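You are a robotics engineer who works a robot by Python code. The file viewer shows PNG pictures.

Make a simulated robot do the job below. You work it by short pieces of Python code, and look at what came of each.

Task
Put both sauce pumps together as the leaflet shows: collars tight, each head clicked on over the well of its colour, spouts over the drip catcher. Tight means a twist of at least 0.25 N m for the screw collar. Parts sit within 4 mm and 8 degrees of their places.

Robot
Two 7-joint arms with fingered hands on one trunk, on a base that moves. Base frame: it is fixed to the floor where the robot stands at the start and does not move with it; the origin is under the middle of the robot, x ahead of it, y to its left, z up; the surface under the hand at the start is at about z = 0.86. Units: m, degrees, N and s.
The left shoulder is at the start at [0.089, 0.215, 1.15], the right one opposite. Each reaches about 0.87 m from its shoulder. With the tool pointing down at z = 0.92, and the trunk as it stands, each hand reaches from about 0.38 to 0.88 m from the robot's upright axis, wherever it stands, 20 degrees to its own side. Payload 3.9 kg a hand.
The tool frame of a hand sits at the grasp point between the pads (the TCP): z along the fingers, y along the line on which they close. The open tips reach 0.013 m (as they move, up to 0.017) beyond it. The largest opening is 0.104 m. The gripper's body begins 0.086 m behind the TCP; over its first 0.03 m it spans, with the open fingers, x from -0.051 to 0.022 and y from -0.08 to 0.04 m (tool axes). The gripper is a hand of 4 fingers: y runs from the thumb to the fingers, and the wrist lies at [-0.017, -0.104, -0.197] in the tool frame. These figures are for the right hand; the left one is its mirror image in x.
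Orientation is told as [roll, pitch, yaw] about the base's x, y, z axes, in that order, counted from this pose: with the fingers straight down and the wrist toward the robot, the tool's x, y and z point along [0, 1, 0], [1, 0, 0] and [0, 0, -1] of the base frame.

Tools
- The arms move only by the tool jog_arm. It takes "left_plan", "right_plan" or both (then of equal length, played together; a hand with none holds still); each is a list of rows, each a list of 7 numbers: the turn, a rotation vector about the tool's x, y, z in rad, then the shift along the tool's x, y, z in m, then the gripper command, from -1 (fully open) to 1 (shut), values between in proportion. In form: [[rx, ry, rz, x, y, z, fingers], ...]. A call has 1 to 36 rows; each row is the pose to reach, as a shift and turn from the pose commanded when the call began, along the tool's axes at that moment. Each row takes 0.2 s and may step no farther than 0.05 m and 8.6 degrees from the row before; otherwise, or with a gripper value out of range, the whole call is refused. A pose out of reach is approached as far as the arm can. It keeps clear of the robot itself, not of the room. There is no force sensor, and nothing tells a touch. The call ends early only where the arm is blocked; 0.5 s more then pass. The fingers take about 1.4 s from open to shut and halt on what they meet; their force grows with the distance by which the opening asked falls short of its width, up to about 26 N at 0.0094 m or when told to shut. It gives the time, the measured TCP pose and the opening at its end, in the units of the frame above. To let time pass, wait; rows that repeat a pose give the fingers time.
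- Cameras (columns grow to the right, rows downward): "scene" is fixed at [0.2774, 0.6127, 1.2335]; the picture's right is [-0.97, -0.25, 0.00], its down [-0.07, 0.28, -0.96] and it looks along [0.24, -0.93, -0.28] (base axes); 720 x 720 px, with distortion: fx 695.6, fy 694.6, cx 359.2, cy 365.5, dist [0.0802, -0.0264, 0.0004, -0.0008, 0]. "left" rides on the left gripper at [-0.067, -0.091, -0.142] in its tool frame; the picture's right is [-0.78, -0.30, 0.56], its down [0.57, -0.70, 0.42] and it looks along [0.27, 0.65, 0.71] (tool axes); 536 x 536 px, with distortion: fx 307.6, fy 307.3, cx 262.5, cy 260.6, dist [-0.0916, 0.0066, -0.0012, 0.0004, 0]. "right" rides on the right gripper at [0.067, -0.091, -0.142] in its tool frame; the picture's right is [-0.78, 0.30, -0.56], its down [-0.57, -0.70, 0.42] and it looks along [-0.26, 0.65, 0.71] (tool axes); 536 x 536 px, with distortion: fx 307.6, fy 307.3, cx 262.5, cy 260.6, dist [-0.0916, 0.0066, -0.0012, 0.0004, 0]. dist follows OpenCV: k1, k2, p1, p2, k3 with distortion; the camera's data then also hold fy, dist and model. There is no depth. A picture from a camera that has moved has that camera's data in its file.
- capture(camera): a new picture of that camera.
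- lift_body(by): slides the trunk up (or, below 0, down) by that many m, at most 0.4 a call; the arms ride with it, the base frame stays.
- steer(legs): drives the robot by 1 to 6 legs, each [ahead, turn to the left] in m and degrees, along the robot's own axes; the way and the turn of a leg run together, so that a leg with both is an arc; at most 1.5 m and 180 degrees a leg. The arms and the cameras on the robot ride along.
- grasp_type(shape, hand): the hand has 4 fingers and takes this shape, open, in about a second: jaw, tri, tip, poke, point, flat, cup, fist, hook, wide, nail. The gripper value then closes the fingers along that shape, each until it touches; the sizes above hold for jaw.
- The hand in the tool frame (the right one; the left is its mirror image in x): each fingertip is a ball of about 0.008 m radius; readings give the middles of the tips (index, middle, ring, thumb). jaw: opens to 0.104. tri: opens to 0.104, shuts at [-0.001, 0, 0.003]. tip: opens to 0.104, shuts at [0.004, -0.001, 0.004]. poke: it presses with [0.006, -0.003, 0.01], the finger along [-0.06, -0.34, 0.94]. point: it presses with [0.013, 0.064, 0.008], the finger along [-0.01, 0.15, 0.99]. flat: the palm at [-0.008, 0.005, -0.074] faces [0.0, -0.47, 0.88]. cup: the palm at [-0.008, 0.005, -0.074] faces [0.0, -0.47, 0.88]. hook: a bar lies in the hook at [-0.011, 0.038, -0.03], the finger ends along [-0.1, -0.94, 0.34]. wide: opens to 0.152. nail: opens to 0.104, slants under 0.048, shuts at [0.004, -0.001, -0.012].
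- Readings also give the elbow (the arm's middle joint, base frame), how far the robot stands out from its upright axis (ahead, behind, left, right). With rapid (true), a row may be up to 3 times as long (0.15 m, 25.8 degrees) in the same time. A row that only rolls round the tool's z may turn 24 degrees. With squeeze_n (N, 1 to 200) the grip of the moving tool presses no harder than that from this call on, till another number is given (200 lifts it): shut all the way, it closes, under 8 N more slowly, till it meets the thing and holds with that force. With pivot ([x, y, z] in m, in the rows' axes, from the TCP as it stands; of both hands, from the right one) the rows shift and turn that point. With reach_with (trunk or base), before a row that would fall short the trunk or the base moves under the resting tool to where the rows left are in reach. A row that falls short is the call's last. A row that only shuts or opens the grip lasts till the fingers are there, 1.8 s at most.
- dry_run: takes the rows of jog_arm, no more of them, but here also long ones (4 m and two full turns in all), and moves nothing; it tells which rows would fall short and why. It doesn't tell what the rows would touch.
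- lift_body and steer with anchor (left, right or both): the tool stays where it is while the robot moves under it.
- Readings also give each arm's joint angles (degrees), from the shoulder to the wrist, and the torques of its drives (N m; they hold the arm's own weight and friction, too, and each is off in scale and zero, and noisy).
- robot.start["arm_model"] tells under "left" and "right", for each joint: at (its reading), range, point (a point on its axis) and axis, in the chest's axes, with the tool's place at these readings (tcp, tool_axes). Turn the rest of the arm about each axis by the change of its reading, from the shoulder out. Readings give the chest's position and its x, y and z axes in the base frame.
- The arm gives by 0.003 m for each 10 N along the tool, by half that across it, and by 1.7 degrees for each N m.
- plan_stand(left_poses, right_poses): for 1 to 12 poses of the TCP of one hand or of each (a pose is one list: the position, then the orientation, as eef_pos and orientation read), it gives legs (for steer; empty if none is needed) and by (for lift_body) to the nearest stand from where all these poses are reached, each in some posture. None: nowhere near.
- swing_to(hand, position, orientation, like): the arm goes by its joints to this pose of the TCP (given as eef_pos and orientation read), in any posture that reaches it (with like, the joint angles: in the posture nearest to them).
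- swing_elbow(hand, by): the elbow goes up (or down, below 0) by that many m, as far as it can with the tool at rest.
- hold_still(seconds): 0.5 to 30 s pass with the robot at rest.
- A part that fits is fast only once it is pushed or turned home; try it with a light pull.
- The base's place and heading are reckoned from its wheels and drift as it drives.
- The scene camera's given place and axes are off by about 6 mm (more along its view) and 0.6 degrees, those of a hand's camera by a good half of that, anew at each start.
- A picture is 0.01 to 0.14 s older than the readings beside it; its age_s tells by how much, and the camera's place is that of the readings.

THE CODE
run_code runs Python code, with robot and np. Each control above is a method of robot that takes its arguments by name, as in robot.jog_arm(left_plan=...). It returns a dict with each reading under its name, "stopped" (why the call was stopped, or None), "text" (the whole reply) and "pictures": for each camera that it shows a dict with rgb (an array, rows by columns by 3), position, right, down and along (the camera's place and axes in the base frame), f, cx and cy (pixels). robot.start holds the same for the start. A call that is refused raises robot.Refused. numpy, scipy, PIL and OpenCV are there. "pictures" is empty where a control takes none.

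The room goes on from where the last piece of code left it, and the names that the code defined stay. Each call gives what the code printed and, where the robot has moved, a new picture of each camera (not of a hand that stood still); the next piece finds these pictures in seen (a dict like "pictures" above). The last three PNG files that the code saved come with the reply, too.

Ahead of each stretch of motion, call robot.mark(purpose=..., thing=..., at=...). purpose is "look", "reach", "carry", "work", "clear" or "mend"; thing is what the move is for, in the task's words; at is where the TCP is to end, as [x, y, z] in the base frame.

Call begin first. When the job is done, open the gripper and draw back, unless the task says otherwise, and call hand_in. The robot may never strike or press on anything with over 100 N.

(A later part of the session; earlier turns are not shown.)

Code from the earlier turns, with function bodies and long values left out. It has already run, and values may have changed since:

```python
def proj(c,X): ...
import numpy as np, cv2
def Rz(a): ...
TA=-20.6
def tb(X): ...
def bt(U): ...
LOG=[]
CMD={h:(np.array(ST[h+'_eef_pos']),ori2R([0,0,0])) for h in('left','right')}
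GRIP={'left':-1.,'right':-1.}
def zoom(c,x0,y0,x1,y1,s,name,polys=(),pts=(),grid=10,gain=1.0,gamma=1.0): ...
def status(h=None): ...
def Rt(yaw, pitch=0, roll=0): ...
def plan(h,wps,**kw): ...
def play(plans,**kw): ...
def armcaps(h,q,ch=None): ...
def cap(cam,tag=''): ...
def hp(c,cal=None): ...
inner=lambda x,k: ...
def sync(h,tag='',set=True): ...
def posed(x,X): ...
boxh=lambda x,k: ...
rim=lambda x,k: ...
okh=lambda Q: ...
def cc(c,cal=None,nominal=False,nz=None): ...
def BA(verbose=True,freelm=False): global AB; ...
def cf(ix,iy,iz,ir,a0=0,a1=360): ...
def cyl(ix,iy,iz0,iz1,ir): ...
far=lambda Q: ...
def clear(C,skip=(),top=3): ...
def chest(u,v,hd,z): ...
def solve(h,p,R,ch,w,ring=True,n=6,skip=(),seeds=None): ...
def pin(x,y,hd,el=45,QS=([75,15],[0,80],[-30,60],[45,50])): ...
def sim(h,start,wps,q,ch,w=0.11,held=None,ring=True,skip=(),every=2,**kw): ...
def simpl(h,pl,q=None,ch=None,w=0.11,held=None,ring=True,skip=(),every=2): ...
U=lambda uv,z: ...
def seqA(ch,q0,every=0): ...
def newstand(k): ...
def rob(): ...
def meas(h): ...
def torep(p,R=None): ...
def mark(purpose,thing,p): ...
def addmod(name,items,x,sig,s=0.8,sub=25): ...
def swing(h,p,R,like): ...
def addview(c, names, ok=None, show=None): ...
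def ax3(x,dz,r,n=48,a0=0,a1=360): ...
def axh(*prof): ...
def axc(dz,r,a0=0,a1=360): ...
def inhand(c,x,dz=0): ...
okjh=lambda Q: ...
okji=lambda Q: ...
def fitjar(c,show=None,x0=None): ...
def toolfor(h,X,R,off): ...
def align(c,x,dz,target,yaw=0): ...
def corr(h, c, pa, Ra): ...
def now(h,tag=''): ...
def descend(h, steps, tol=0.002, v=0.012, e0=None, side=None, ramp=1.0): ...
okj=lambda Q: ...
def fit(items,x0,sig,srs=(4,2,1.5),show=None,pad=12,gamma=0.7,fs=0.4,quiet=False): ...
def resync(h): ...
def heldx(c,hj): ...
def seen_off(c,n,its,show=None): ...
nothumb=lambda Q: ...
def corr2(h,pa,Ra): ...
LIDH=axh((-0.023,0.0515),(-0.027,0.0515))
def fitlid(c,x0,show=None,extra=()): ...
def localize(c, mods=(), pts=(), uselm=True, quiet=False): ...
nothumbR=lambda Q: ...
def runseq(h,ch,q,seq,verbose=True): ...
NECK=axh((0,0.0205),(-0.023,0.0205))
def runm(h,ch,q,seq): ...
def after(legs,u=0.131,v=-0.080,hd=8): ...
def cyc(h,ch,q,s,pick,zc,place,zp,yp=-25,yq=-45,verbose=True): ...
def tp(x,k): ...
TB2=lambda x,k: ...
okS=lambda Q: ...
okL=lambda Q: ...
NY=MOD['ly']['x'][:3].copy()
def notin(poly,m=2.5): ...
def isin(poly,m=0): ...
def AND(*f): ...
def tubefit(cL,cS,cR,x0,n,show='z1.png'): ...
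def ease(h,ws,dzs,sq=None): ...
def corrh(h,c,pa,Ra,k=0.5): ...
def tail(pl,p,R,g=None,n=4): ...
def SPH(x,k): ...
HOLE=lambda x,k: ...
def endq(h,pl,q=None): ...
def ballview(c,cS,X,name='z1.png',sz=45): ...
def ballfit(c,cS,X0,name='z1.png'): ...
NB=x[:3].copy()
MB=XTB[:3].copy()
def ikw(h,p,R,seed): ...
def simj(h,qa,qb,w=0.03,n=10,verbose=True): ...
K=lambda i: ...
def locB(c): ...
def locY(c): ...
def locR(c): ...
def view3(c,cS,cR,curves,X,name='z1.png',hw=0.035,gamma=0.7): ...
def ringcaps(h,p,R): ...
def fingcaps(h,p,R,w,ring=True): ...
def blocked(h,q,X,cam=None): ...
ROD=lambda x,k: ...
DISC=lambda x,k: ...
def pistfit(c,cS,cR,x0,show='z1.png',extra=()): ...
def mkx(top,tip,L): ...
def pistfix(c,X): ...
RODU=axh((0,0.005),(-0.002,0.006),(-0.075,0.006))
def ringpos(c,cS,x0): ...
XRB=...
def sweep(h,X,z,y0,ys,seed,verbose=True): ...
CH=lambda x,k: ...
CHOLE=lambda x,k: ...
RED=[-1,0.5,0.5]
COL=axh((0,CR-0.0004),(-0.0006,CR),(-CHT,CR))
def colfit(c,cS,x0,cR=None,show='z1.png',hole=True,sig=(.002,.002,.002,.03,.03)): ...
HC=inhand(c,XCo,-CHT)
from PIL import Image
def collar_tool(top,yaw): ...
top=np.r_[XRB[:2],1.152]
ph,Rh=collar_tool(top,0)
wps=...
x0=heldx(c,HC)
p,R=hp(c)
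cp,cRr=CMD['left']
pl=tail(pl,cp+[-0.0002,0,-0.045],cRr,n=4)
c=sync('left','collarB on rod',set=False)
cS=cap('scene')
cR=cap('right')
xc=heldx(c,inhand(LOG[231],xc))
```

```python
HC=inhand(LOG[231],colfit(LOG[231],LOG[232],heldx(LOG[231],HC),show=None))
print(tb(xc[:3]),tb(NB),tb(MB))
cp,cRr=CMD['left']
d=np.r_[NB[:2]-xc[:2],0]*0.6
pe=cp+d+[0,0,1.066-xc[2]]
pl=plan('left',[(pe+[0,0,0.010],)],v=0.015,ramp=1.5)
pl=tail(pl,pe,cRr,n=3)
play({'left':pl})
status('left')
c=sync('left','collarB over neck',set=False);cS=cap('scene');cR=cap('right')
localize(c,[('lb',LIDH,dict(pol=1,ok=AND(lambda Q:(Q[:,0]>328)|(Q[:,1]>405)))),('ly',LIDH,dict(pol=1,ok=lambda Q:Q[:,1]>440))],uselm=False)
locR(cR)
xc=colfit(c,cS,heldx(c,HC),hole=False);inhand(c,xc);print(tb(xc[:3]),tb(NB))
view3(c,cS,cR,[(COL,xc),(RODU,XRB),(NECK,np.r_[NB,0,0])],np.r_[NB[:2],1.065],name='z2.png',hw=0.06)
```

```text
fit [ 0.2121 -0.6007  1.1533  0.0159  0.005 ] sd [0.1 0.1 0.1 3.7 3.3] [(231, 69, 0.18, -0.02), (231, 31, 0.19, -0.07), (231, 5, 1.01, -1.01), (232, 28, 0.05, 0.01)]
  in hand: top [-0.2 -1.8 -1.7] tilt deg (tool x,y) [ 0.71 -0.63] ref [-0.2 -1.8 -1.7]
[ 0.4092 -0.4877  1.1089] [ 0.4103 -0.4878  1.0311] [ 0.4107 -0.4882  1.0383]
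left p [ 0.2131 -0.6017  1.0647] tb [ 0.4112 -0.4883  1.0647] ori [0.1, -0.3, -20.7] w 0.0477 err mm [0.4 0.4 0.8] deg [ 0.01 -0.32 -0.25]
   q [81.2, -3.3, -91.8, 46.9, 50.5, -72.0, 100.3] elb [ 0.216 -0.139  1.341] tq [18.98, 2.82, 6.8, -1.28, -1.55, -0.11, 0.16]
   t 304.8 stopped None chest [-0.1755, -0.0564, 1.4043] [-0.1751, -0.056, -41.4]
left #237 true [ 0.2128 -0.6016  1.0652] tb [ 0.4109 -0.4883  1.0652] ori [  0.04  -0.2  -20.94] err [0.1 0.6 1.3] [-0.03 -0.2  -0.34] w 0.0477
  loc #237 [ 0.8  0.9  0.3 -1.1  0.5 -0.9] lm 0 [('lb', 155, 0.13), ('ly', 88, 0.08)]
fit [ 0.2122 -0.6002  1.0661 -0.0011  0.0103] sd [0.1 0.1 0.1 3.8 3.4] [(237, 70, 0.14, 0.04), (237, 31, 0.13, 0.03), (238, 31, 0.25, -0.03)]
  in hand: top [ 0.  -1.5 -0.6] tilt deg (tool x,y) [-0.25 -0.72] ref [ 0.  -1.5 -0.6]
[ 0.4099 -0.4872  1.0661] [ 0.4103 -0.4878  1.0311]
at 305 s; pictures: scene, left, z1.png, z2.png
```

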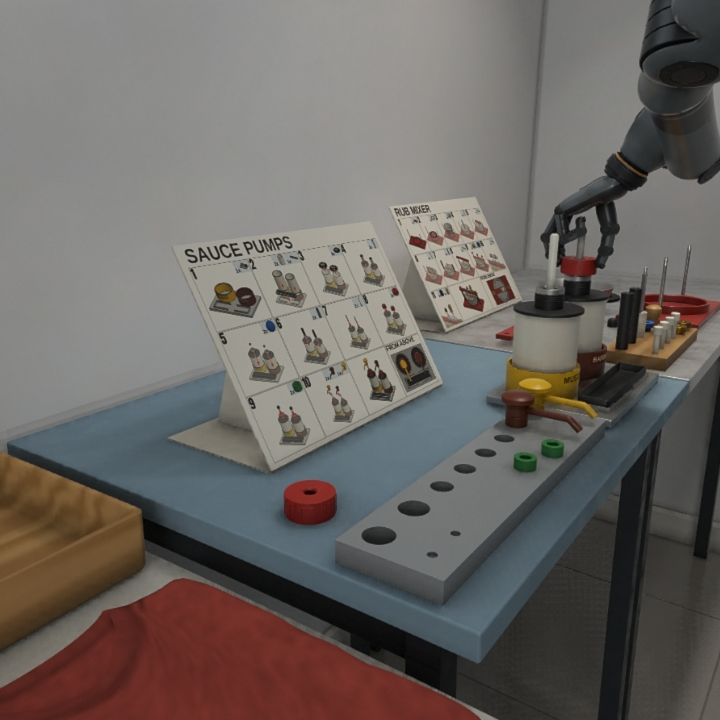

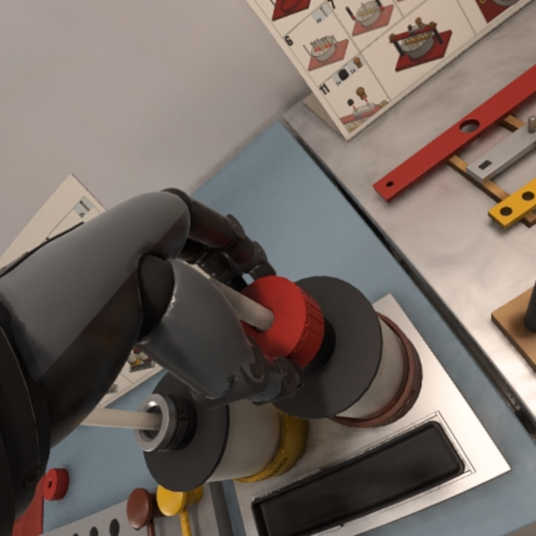

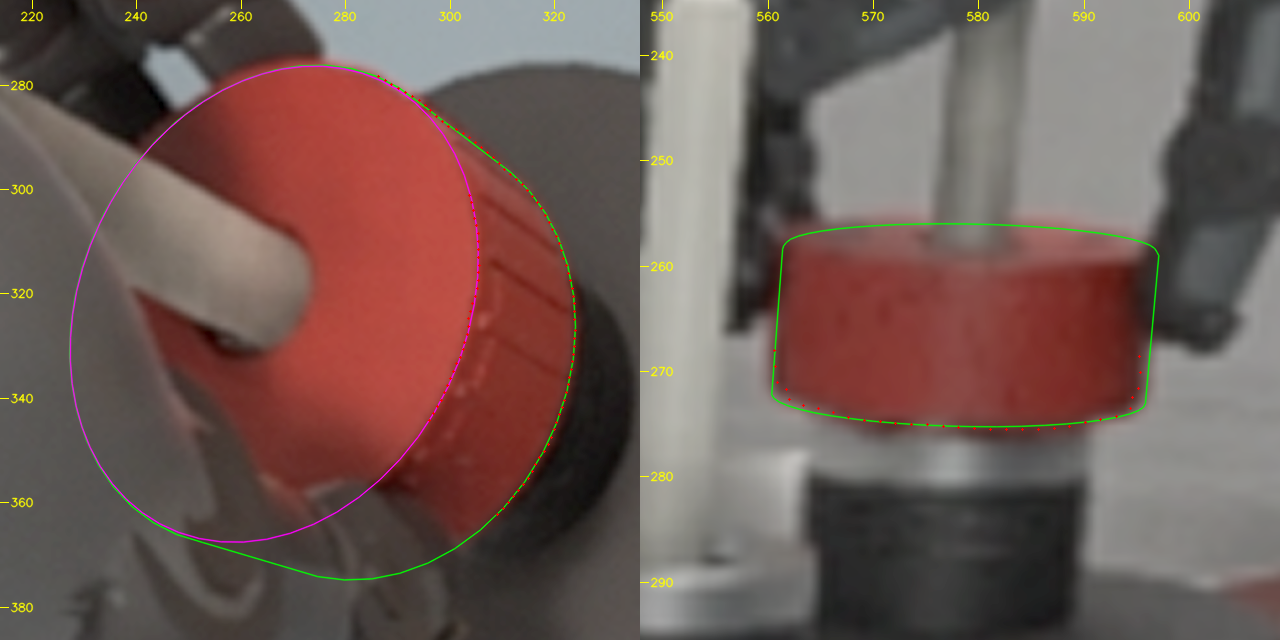

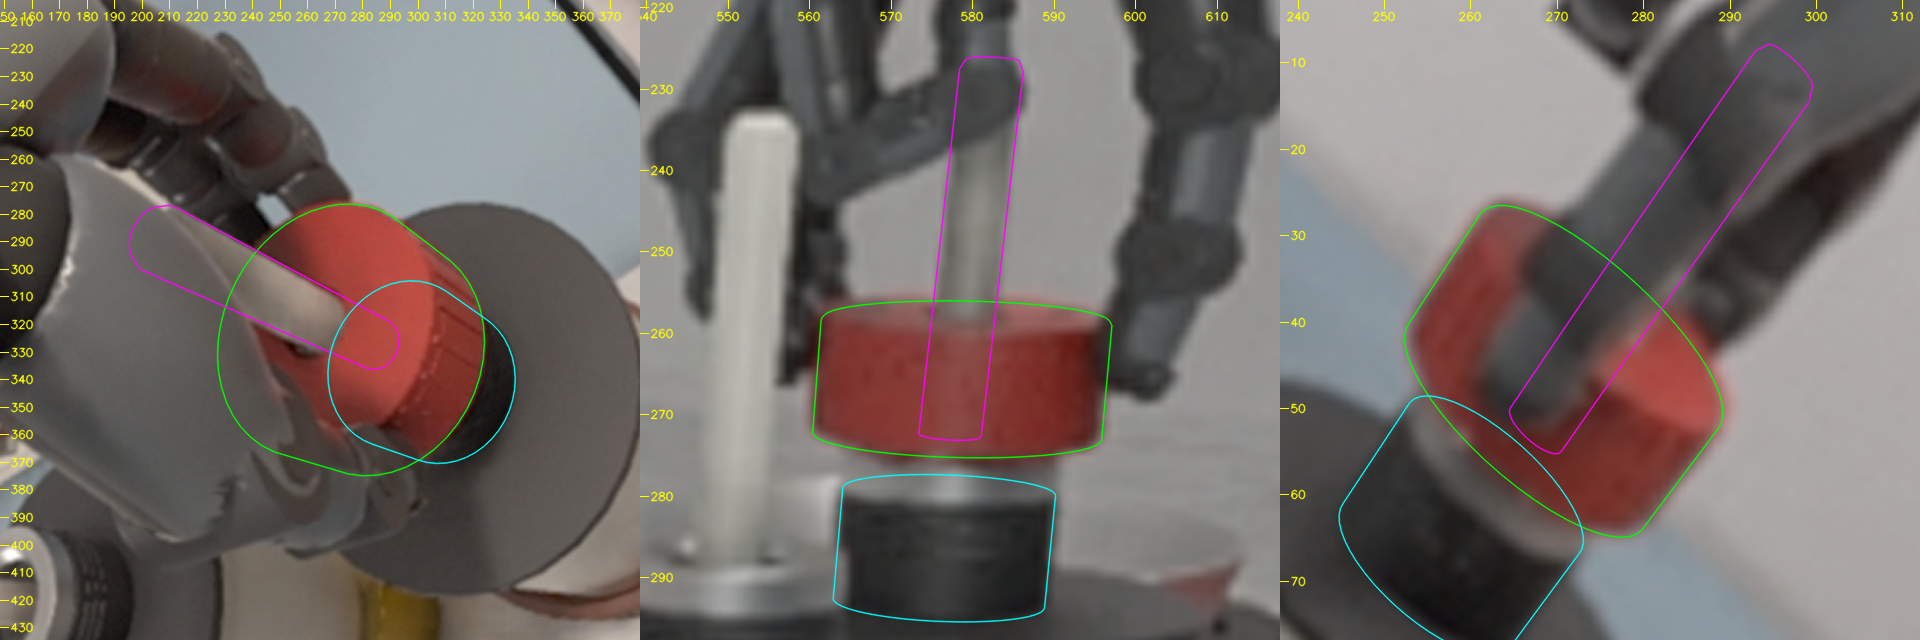

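```python
e0L=0.6*hp(c)[0]+0.4*meas('left')[0]-CMD['left'][0]
c0,p0_,R0_=now('left');e0L=p0_-CMD['left'][0]
ok,c=descend('left',[0.011,0.004,0.004],tol=0.0012,e0=e0L,side=np.r_[(NB[:2]-xc[:2])*0.6,0],v=0.008)
cS=cap('scene');cR=cap('right')
def locB2(c):localize(c,[('lb',LIDH,dict(pol=1,ok=AND(lambda Q:(Q[:,0]>330)|(Q[:,1]>408)))),('ly',LIDH,dict(pol=1,ok=lambda Q:Q[:,1]>440))],uselm=False)
locB2(c);locR(cR)
xc=colfit(c,cS,heldx(c,HC),hole=False,cR=None);inhand(c,xc);print(tb(xc[:3]),tb(NB))
view3(c,cS,cR,[(COL,xc),(RODU,XRB),(NECK,np.r_[NB,0,0])],np.r_[NB[:2],1.055],name='z2.png',hw=0.06)
```

```text
#241 z 1.0544 lag mm [-1.1 -0.5  0.4] w 0.0476 tq [19.02, 3.51, 6.79, -1.26, -1.68, -0.2, 0.22]
  #242 z 1.0510 lag mm [-0.3 -0.5  1.1] w 0.0476 tq [17.48, 2.55, 5.98, -1.7, -1.24, -0.19, 0.11]
  #243 z 1.0513 lag mm [0.3 0.1 5.3] w 0.0481 tq [13.79, 2.15, 4.36, -0.94, -0.08, -0.37, -0.06]
  loc #243 [ 1.1  1.9 -0.1 -2.3  1.1 -0.3] lm 0 [('lb', 155, 0.17), ('ly', 94, 0.09)]
fit [ 0.2124 -0.6007  1.0523 -0.0113  0.0176] sd [0.1 0.1 0.1 3.8 3.4] [(243, 71, 0.18, 0.1), (243, 32, 0.12, 0.02), (244, 30, 0.19, 0.04)]
  in hand: top [-0.5 -1.5 -1.8] tilt deg (tool x,y) [-0.7  -0.94] ref [-0.5 -1.5 -1.8]
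[ 0.4102 -0.4876  1.0523] [ 0.4103 -0.4878  1.0311]
at 307 s; pictures: scene, left, z1.png, z2.png
```

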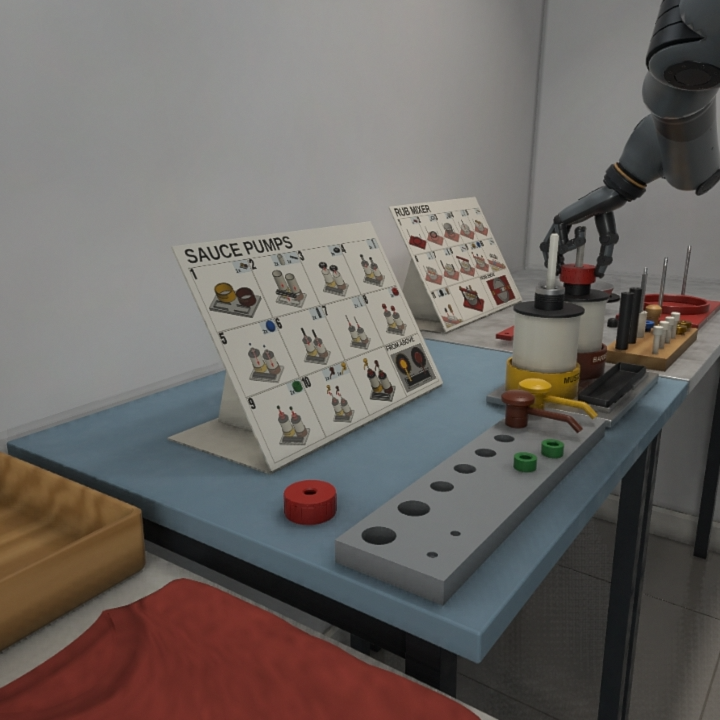

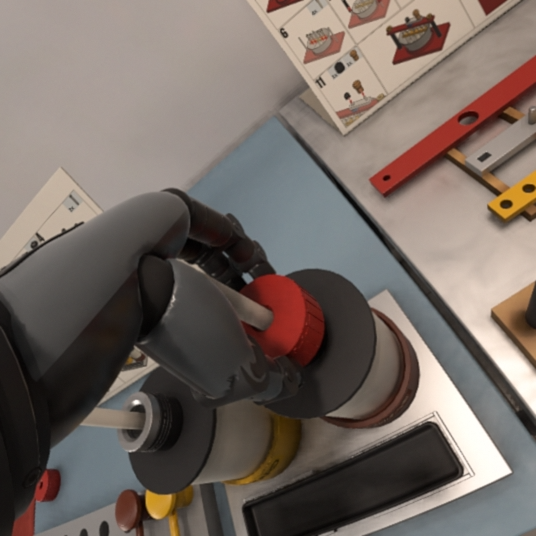

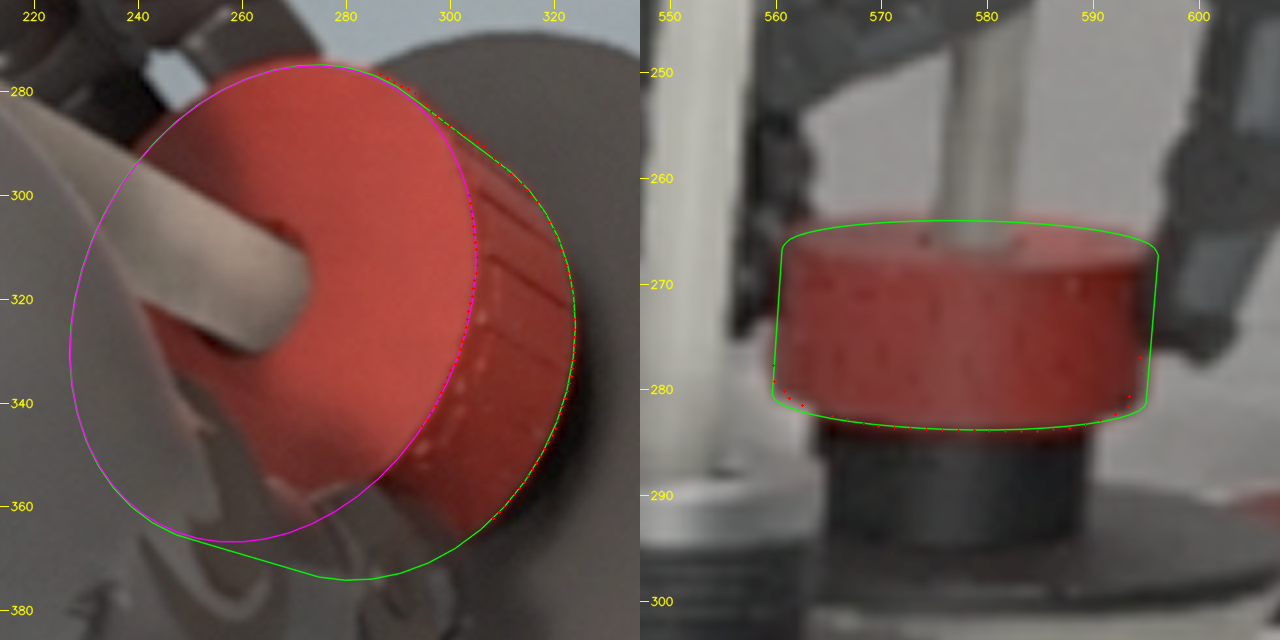

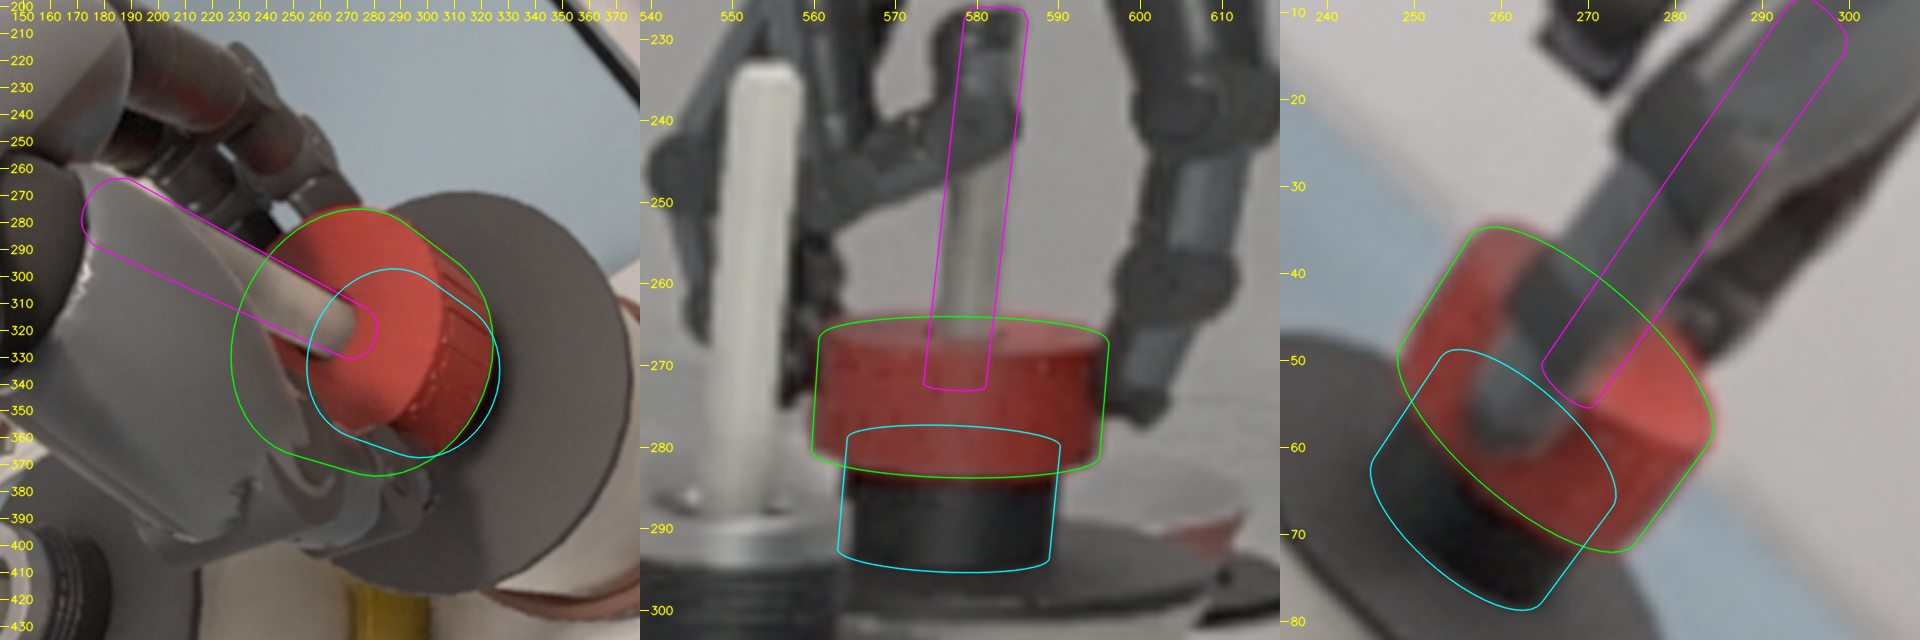

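```python
def yaw_of(R):
    y=R[:,1];return (np.degrees(np.arctan2(y[1],y[0]))-TA+180)%360-180
def twist_plan(h,ax,dyaw,dz=0,w=8.0,g=None,start=None,ramp=1.5):
    p,R=(start or CMD[h])[:2];g=GRIP[h] if g is None else g
    n=int(np.ceil(abs(dyaw)/w+ramp));r=min(ramp,n/2);tt=np.linspace(0,n,n*20+1);vel=np.minimum(1,np.minimum(tt,n-tt)/r)+1e-9
    cs=np.r_[0,np.cumsum((vel[1:]+vel[:-1])/2)];cs/=cs[-1];out=[];a=np.r_[ax[:2],p[2]]
    for i in range(n):
        f=cs[20*(i+1)];Q=Rz(dyaw*f);out.append((a+Q@(p-a)+[0,0,dz*f],Q@R,g))
    return out
print(yaw_of(CMD['left'][1]),tb(CMD['left'][0]))
cp,cRr=CMD['left']
axB=cp+cRr@np.array([-0.0003,-0.0015,0])
print(tb(axB))
mark('work','red collar',cp)
pl=twist_plan('left',axB,-95,dz=0.0005)
print(endq('left',pl))
c1=c
play({'left':pl})
status('left')
c=sync('left','collarB stroke1',set=False);cS=cap('scene');cR=cap('right')
xc=colfit(c,cS,heldx(c,HC),hole=False,cR=None);inhand(c,xc);print(tb(xc[:3]),tb(NB))
locR(cR)
view3(c,cS,cR,[(COL,xc),(RODU,XRB),(NECK,np.r_[NB,0,0])],np.r_[NB[:2],1.055],name='z2.png',hw=0.06)
```

```text
0.0 [ 0.4112 -0.4892  1.0449]
[ 0.4097 -0.4895  1.0449]
(array([ 79.,   2., -76.,  33., 105., -46., -40.]), np.float64(0.0002), 14)
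left p [ 0.2114 -0.6039  1.0479] tb [ 0.4104 -0.4909  1.0479] ori [0.2, -0.1, -115.4] w 0.0481 err mm [ 0.5 -0.1  2.5] deg [-0.15 -0.14  0.05]
   q [78.7, 4.1, -77.3, 37.5, 104.1, -45.1, -36.9] elb [ 0.244 -0.107  1.347] tq [17.54, 1.56, 5.13, 1.48, -0.17, -0.04, 0.1]
   t 310.1 stopped None chest [-0.1758, -0.0543, 1.4028] [-0.1751, -0.056, -41.4]
left #246 true [ 0.2132 -0.6038  1.0492] tb [ 0.412  -0.4902  1.0492] ori [   0.28   -0.07 -115.47] err [2.3 0.  3.8] [-0.18 -0.22  0.13] w 0.0481
fit [ 0.2142 -0.6024  1.051   0.005   0.012 ] sd [0.1 0.1 0.2 3.9 4.1] [(246, 68, 0.13, 0.04), (246, 26, 0.25, 0.09), (247, 26, 0.31, 0.14)]
  in hand: top [ 0.3 -1.8 -1.8] tilt deg (tool x,y) [-1.02 -0.03] ref [ 0.3 -1.8 -1.8]
[ 0.4124 -0.4885  1.051 ] [ 0.4103 -0.4878  1.0311]
at 310 s; pictures: scene, left, z1.png, z2.png
```

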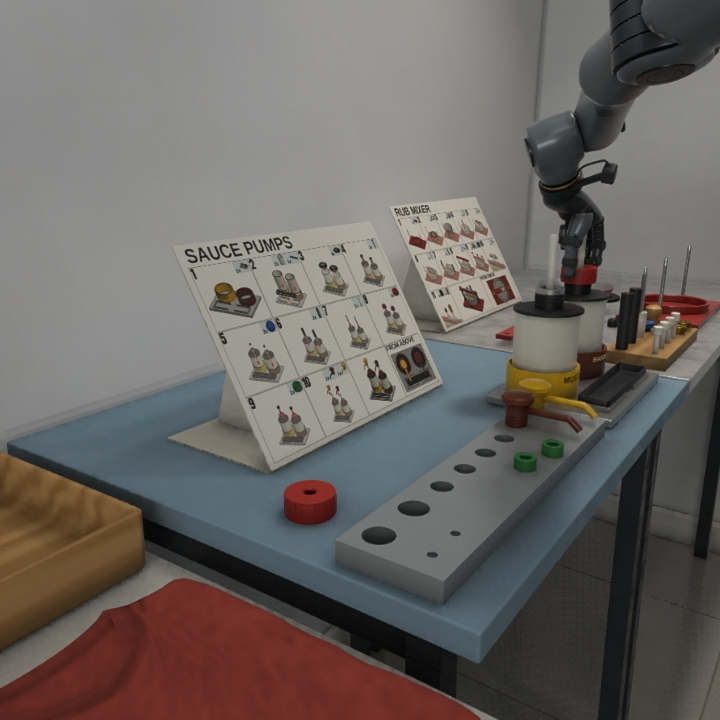

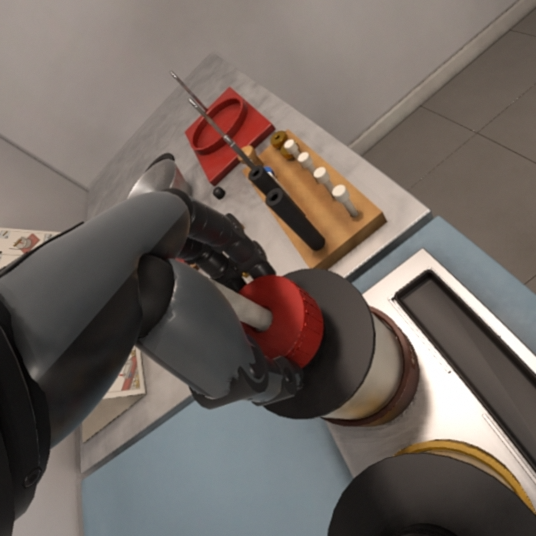

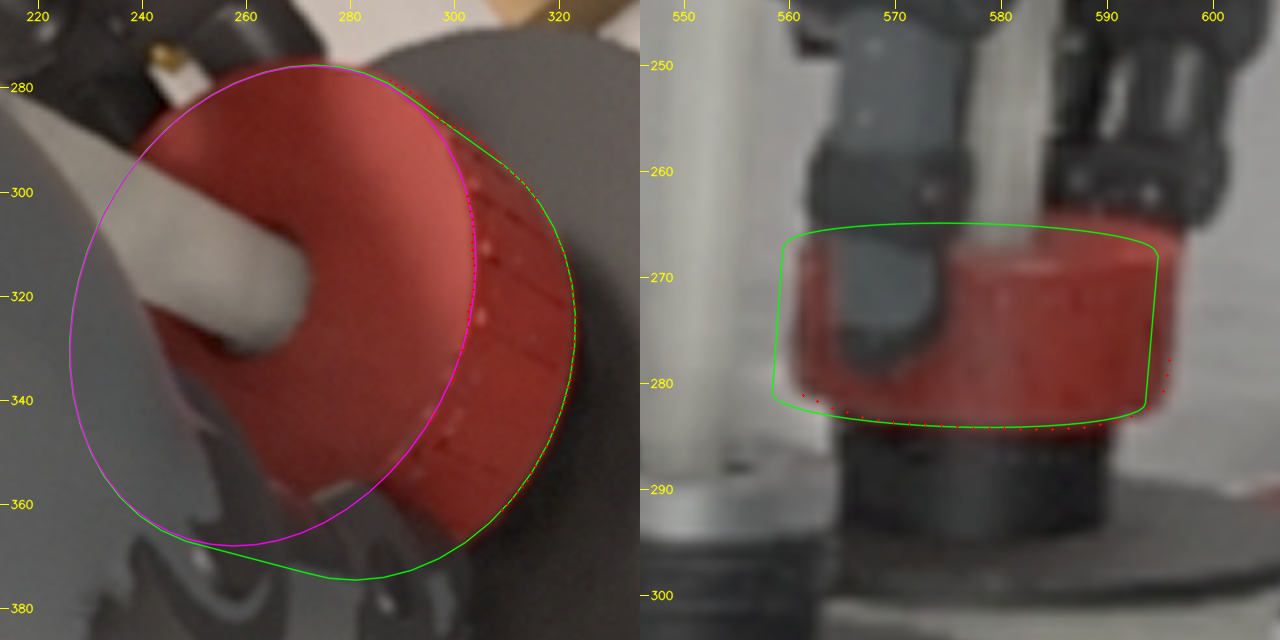

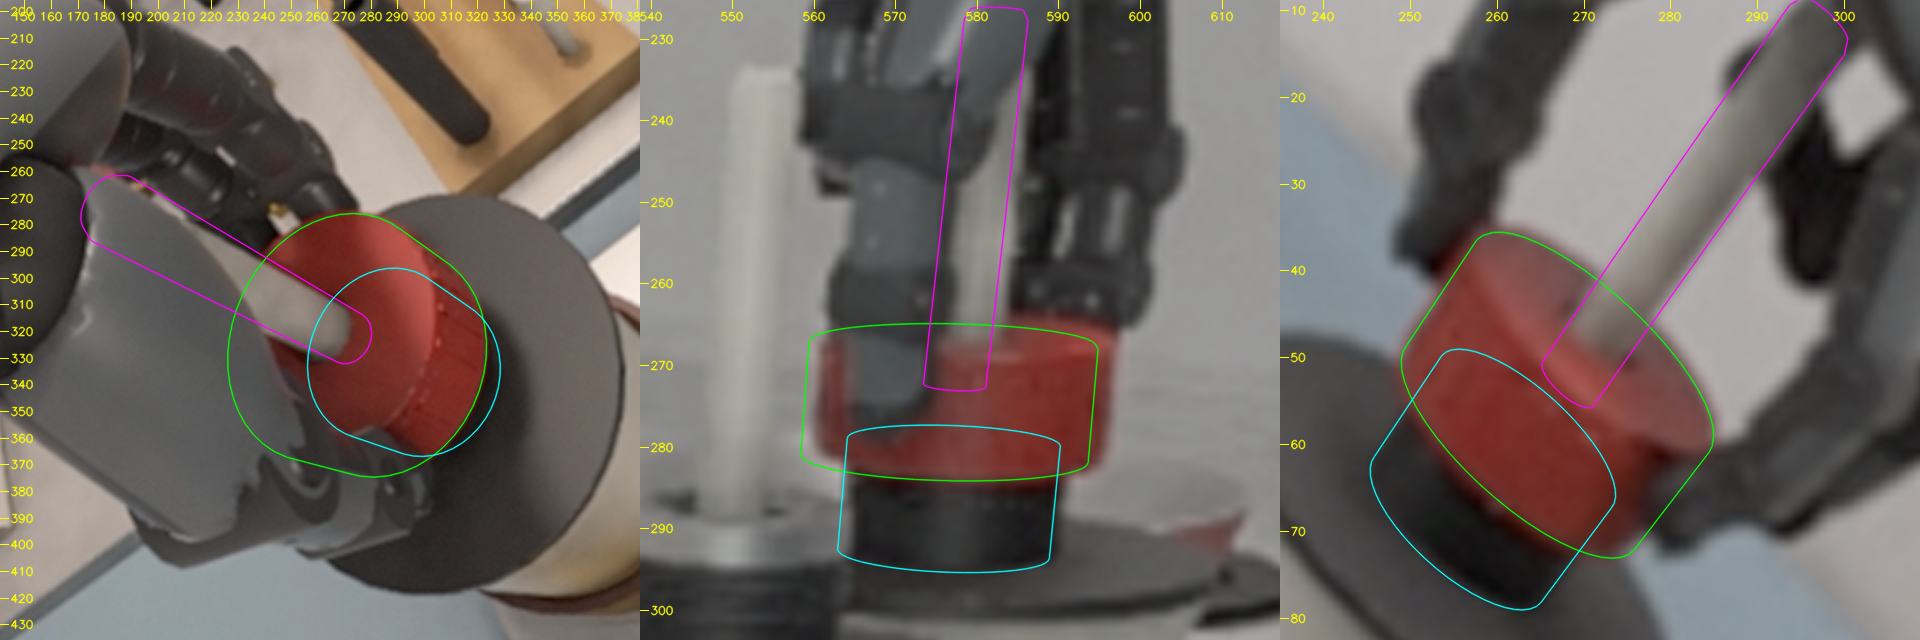

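```python
def colstill(cS,cR,x0,show='z1.png',quiet=False):
    yb=proj(cc(cS),ax3(x0,-0.019,0)[0])[1]
    its=[(cS,COL,dict(chan=RED,pol=1,th=5,ok=lambda Q:Q[:,1]>yb))]
    if cR is not None:its.append((cR,COL,dict(chan=RED,pol=1,th=5)))
    return fit(its,x0,[.002,.002,.003,1e-6,1e-6],srs=(3,2,1.5),show=show,quiet=quiet)
for i,j in((244,245),(247,248)):
    print(LOG[i]['cam'],LOG[j]['cam'])
    x=colstill(LOG[i],LOG[j],np.r_[NB[:2],1.052,0,0],show='z%d.png'%(1 if i==244 else 2));print(tb(x[:3]))
t=[]
for i in (243,246):
    t.append(zoom(LOG[i],250,255,400,430,5,None,gamma=0.6))
Image.fromarray(np.hstack(t)).save('z3.png')
```

```text
scene right
fit [ 0.213  -0.6012  1.0519  0.      0.    ] sd [0.2 0.2 0.1] [(244, 28, 0.16, 0.05), (245, 64, 0.25, 0.09)]
[ 0.4109 -0.4878  1.0519]
scene right
fit [ 0.2118 -0.601   1.0515  0.      0.    ] sd [0.2 0.2 0.1] [(247, 28, 0.22, 0.12), (248, 61, 0.26, 0.05)]
[ 0.4097 -0.4881  1.0515]
at 310 s; pictures: z1.png, z2.png, z3.png
```

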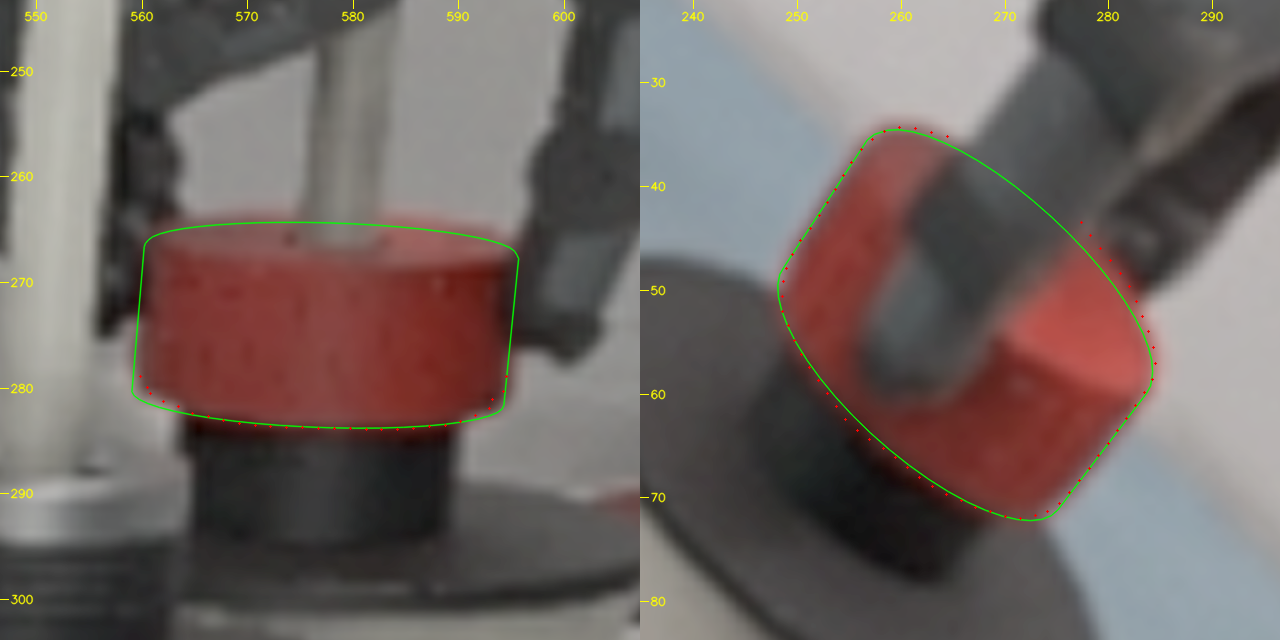

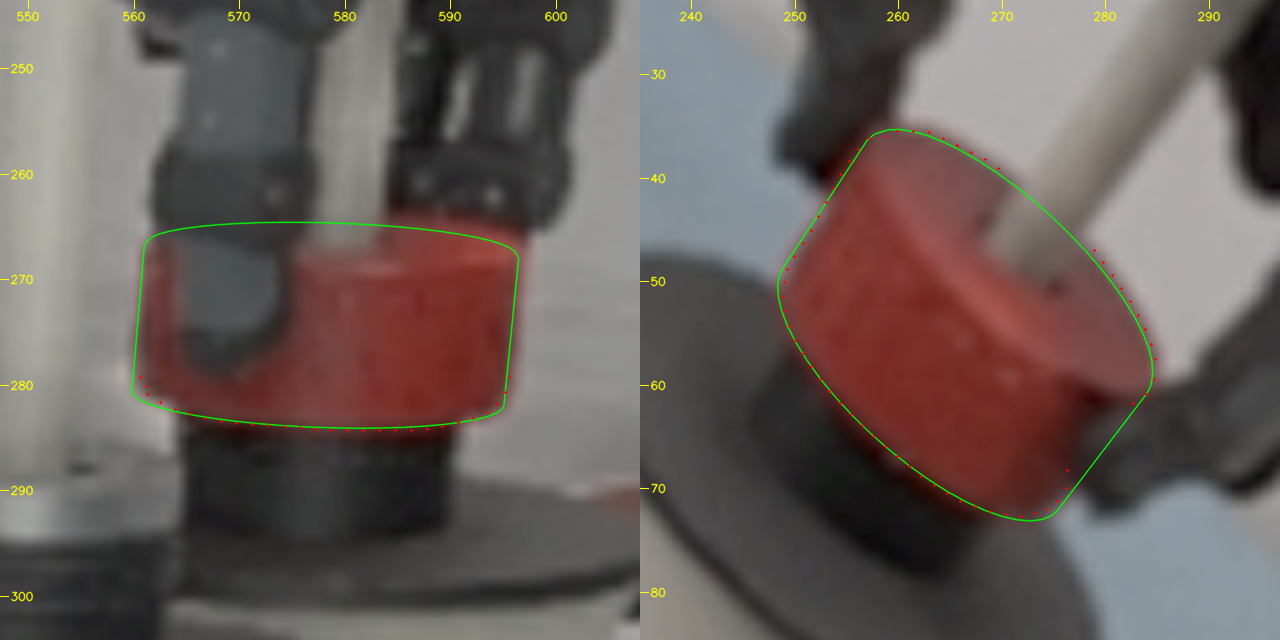

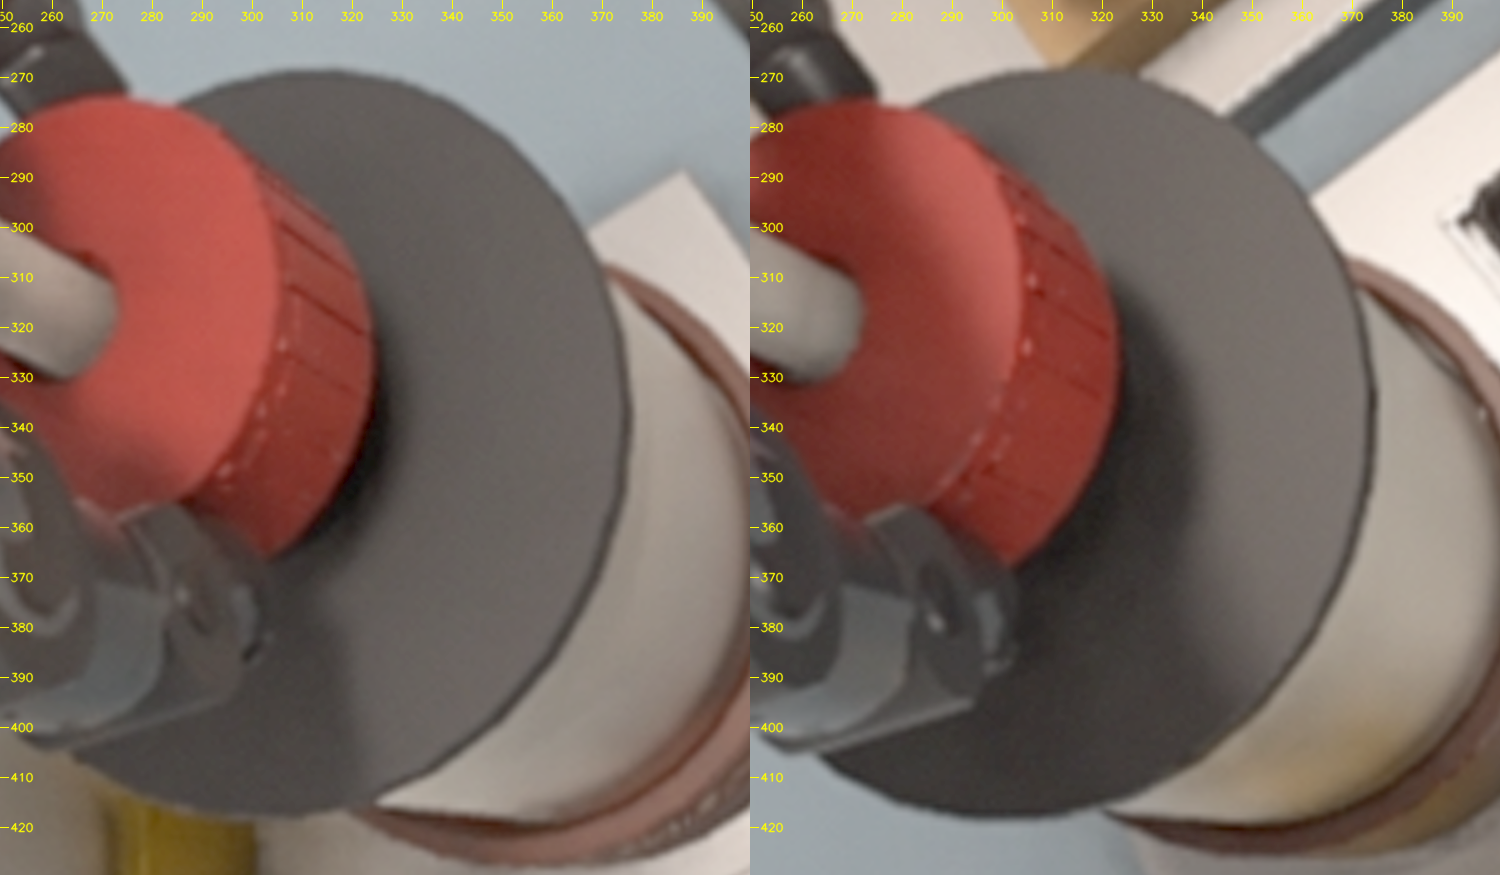

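```python
t=[]
for i in (243,237):
    k=cc(LOG[i]);u,v=proj(k,NY+[0,0,-0.008]);x=np.r_[NY,0,0]
    t.append(zoom(LOG[i],u-35,v-35,u+35+1e-6,v+35+1e-6,10,None,gamma=0.5,polys=[axc(dz,0.0205)(x,k) for dz in (0,-0.010,-0.020)] if i==237 else []))
k=cc(LOG[238]);u,v=proj(k,NY+[0,0,-0.008])
t.append(zoom(LOG[232],u-17.5,v-17.5,u+17.5+1e-6,v+17.5+1e-6,20,None,gamma=0.5))
Image.fromarray(np.hstack([a[:700,:700] for a in t])).save('z1.png')
print([(c_['i'],c_['cam'],c_['tag']) for c_ in LOG[150:] if c_['tag']])
```

```text
[(150, 'left', 'ball over tube B'), (153, 'left', 'ball released'), (155, 'left', 'over ball1'), (163, 'left', 'ball over tube Y'), (165, 'left', 'ball released'), (167, 'left', 'over spring2'), (169, 'left', 'spring gripped'), (170, 'left', 'spring lifted'), (172, 'left', 'spring over tube B'), (175, 'left', 'spring in tube B'), (178, 'left', 'spring released'), (181, 'left', 'over spring1'), (183, 'left', 'spring gripped'), (184, 'left', 'spring lifted'), (186, 'left', 'spring over tube Y'), (188, 'left', 'spring in tube Y'), (190, 'left', 'spring released'), (191, 'left', 'over piston2'), (193, 'left', 'piston gripped'), (194, 'left', 'piston lifted'), (196, 'left', 'piston lifted'), (198, 'left', 'piston over tube B'), (201, 'left', 'piston at tube B'), (204, 'left', 'piston in tube B'), (207, 'left', 'piston down B'), (210, 'left', 'piston B released'), (213, 'left', 'over piston1'), (215, 'left', 'piston lifted'), (217, 'left', 'piston over tube Y'), (219, 'left', 'piston in tube Y'), (221, 'left', 'piston Y released'), (224, 'left', 'over collarR'), (226, 'left', 'collar lifted'), (228, 'scene', 'now'), (229, 'left', 'now'), (230, 'right', 'now'), (231, 'left', 'collarB hover'), (234, 'left', 'collarB on rod'), (237, 'left', 'collarB over neck'), (241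, 'left', 'descend'), (242, 'left', 'descend'), (243, 'left', 'descend'), (246, 'left', 'collarB stroke1')]
at 310 s; pictures: none, as the robot has not moved
```

```python
im=np.hstack([a[:700,:700] for a in t]);print(im.shape)
Image.fromarray(im[:,:1400]).save('z2.png');Image.fromarray(im[:,1400:]).save('z3.png')
```

```text
(700, 2100, 3)
at 310 s; pictures: z2.png, z3.png
```

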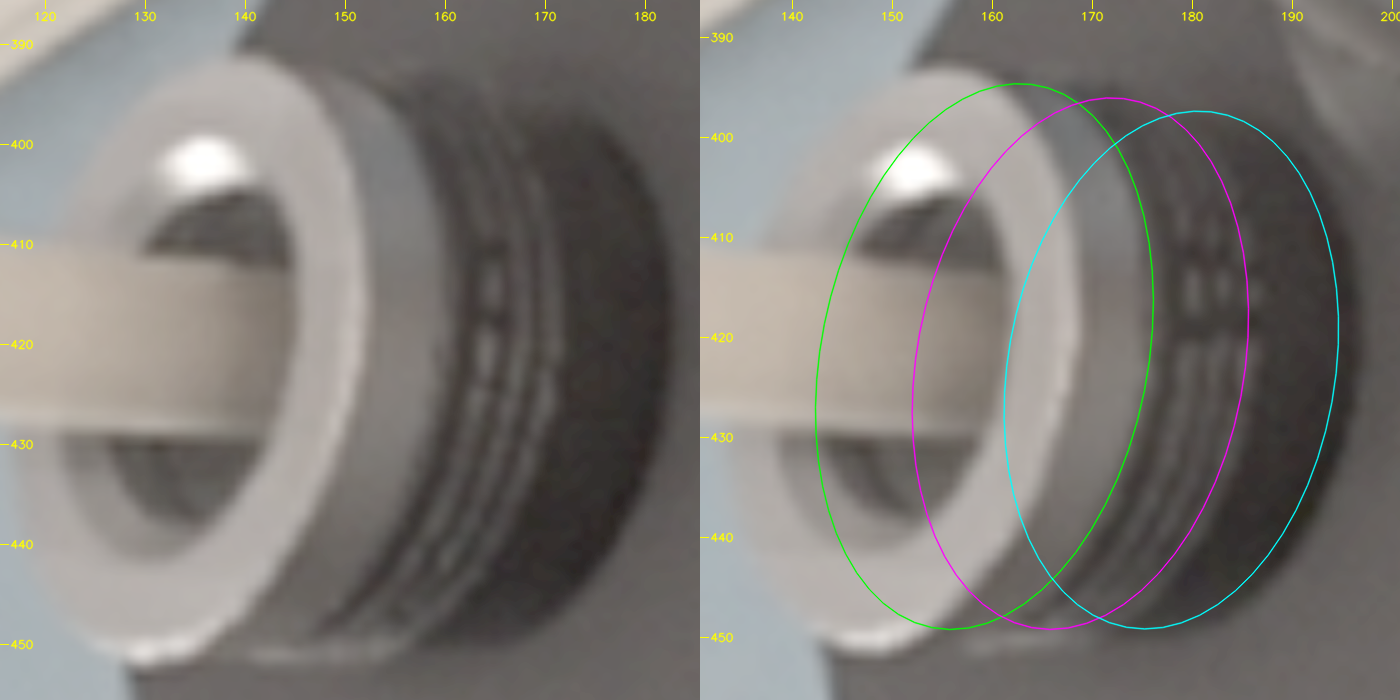

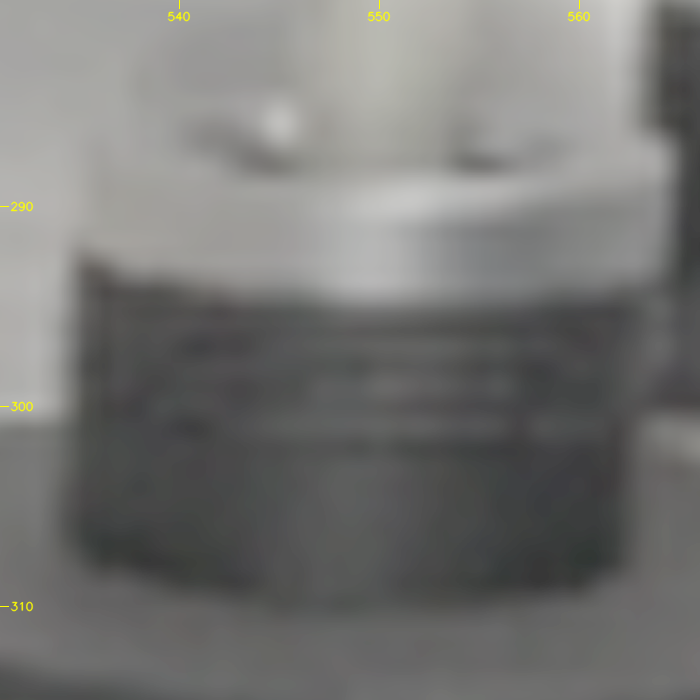

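```python
for h,seed in (('left',[58,2,-57,60,26,-60,42]),('right',[33,13,-43,92,13,-73,35]),('right',[33,13,43,92,-13,-73,-35])):
    print(h,seed)
    y0=-45 if h=='left' else -10
    q,e=ikw(h,np.r_[NB[:2],1.049],Rt(y0),np.array(seed,float));print(np.round(q),e)
    for sg in (1,-1):
        qq=q.copy()
        for y in np.arange(y0,y0+sg*140,sg*10):
            p=np.r_[NB[:2],1.049];qq,e=ikw(h,p,Rt(y),qq)
            cl=clear(armcaps(h,qq)+fingcaps(h,p,Rt(y),0.066,False),('rodB','tubeB','lidB','jarB'),top=1)
            if y%20==0 or e>0.001:print('  ',y,np.round(qq),round(e,4),cl)
            if e>0.001:break
print(robot.start['arm_model']['right']['range'])
```

```text
left [58, 2, -57, 60, 26, -60, 42]
[ 57.   2. -58.  58.  26. -58.  42.] 1.5738311321889103e-05
   15 [  88.  -20. -118.   22.   85.  -69.  106.] 0.0049 [(0.067, 'fing', 'lidY')]
   -105 [ 77.  -5. -53.  21.  91. -57. -57.] 0.0065 [(0.046, 'thumbtip', 'lidY')]
right [33, 13, -43, 92, 13, -73, 35]
[ 29.  26. -31.  91.  21. -68.  28.] 3.1871923832651106e-05
   0 [ 30.  29. -31.  90.  30. -65.  17.] 0.0001 [(0.076, 'fing', 'lidY')]
   20 [ 34.  33. -31.  87.  50. -63.  -7.] 0.0001 [(0.063, 'fing', 'lidY')]
   40 [ 40.  34. -31.  79.  68. -66. -34.] 0.0001 [(0.052, 'fing', 'lidY')]
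   60 [ 48.  32. -32.  66.  81. -75. -59.] 0.0001 [(0.046, 'fing', 'lidY')]
   80 [ 58.  26. -35.  46.  87. -86. -83.] 0.0001 [(0.047, 'fing', 'lidY')]
   100 [  73.   16.  -42.   17.   91.  -94. -111.] 0.0112 [(0.046, 'fing', 'lidY')]
   -20 [ 29.  24. -31.  90.  13. -71.  38.] 0.0 [(0.072, 'thumbtip', 'lidY')]
   -40 [ 30.  18. -32.  86.   0. -80.  57.] 0.0 [(0.06, 'thumbtip', 'lidY')]
   -60 [ 34.  12. -31.  78.  -8. -90.  74.] 0.0 [(0.051, 'thumbtip', 'lidY')]
   -80 [ 39.   5. -29.  68. -13. -99.  90.] 0.0001 [(0.048, 'thumbtip', 'lidY')]
   -100 [  47.    0.  -25.   54.  -13. -105.  106.] 0.0001 [(0.045, 'fore', 'rodY')]
   -120 [  58.   -4.  -19.   34.  -10. -108.  124.] 0.0001 [(0.05, 'thumbtip', 'lidY')]
   -140 [  80.    4.  -98.   21.   88. -101.  151.] 0.0053 [(0.06, 'thumbtip', 'lidY')]
right [33, 13, 43, 92, -13, -73, -35]
[ 30. -19.  14.  84. -14. -72. -13.] 3.661972902327352e-06
   0 [ 31. -17.  14.  83.  -6. -75. -23.] 0.0 [(0.076, 'fing', 'lidY')]
   20 [ 35. -10.  16.  80.  10. -82. -41.] 0.0 [(0.063, 'fing', 'lidY')]
   40 [ 40.  -4.  16.  72.  23. -90. -58.] 0.0001 [(0.052, 'fing', 'lidY')]
   60 [ 47.   2.  15.  59.  33. -96. -74.] 0.0001 [(0.046, 'fing', 'lidY')]
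   80 [ 58.   7.  10.  40.  40. -99. -92.] 0.0001 [(0.047, 'fing', 'lidY')]
   100 [  73.   16.  -42.   17.   91.  -94. -111.] 0.0112 [(0.046, 'fing', 'lidY')]
   -20 [ 29. -20.  11.  83. -22. -70.  -0.] 0.0 [(0.072, 'thumbtip', 'lidY')]
   -40 [ 28. -20.   7.  79. -35. -71.  26.] 0.0 [(0.06, 'thumbtip', 'lidY')]
   -60 [ 32. -20.   6.  71. -46. -77.  51.] 0.0001 [(0.051, 'thumbtip', 'lidY')]
   -80 [ 39. -20.   8.  61. -53. -85.  73.] 0.0001 [(0.046, 'fore', 'rodY')]
   -100 [ 48. -19.  13.  47. -54. -94.  94.] 0.0001 [(0.044, 'fore', 'rodY')]
   -120 [  62.  -15.   20.   27.  -49. -101.  117.] 0.0001 [(0.05, 'thumbtip', 'lidY')]
   -130 [ 74.  -9.  12.   5. -30. -99. 133.] 0.0013 [(0.055, 'thumbtip', 'lidY')]
[[-66.0, 170.0], [-23.0, 147.0], [-147.0, 147.0], [2.0, 144.0], [-164.0, 164.0], [-115.0, 115.0], [-172.0, 172.0]]
at 310 s; pictures: none, as the robot has not moved
```

```python
from scipy.ndimage import map_coordinates
def edge_y(c,x0,x1,y0,y1,chan):
    im=c['rgb'].astype(float)@np.array(chan,float);pr=im[y0:y1,x0:x1].mean(1)
    a,b=pr[:2].mean(),pr[-2:].mean();f=np.clip((pr-b)/(a-b),-0.2,1.2)
    return y0+f.sum()-0.5
def colB(c):
    return [round(edge_y(c,xa,xb,279,293,[1,-.5,-.5]),2) for xa,xb in((568,575),(576,583),(584,589))],round(edge_y(c,586,598,299,306,[1,1,1]),2)
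for i in (244,247):print(i,colB(LOG[i]))
cS2=cap('scene');print(colB(cS2))
a=np.hstack([zoom(LOG[i],555,195,615,310,8,None,gamma=0.7) for i in (244,247)]);Image.fromarray(a).save('z1.png')
```

```text
244 ([np.float64(283.57), np.float64(283.98), np.float64(283.83)], np.float64(301.62))
247 ([np.float64(284.69), np.float64(284.54), np.float64(284.24)], np.float64(301.68))
([np.float64(284.69), np.float64(284.54), np.float64(284.25)], np.float64(301.65))
at 310 s; pictures: z1.png
```

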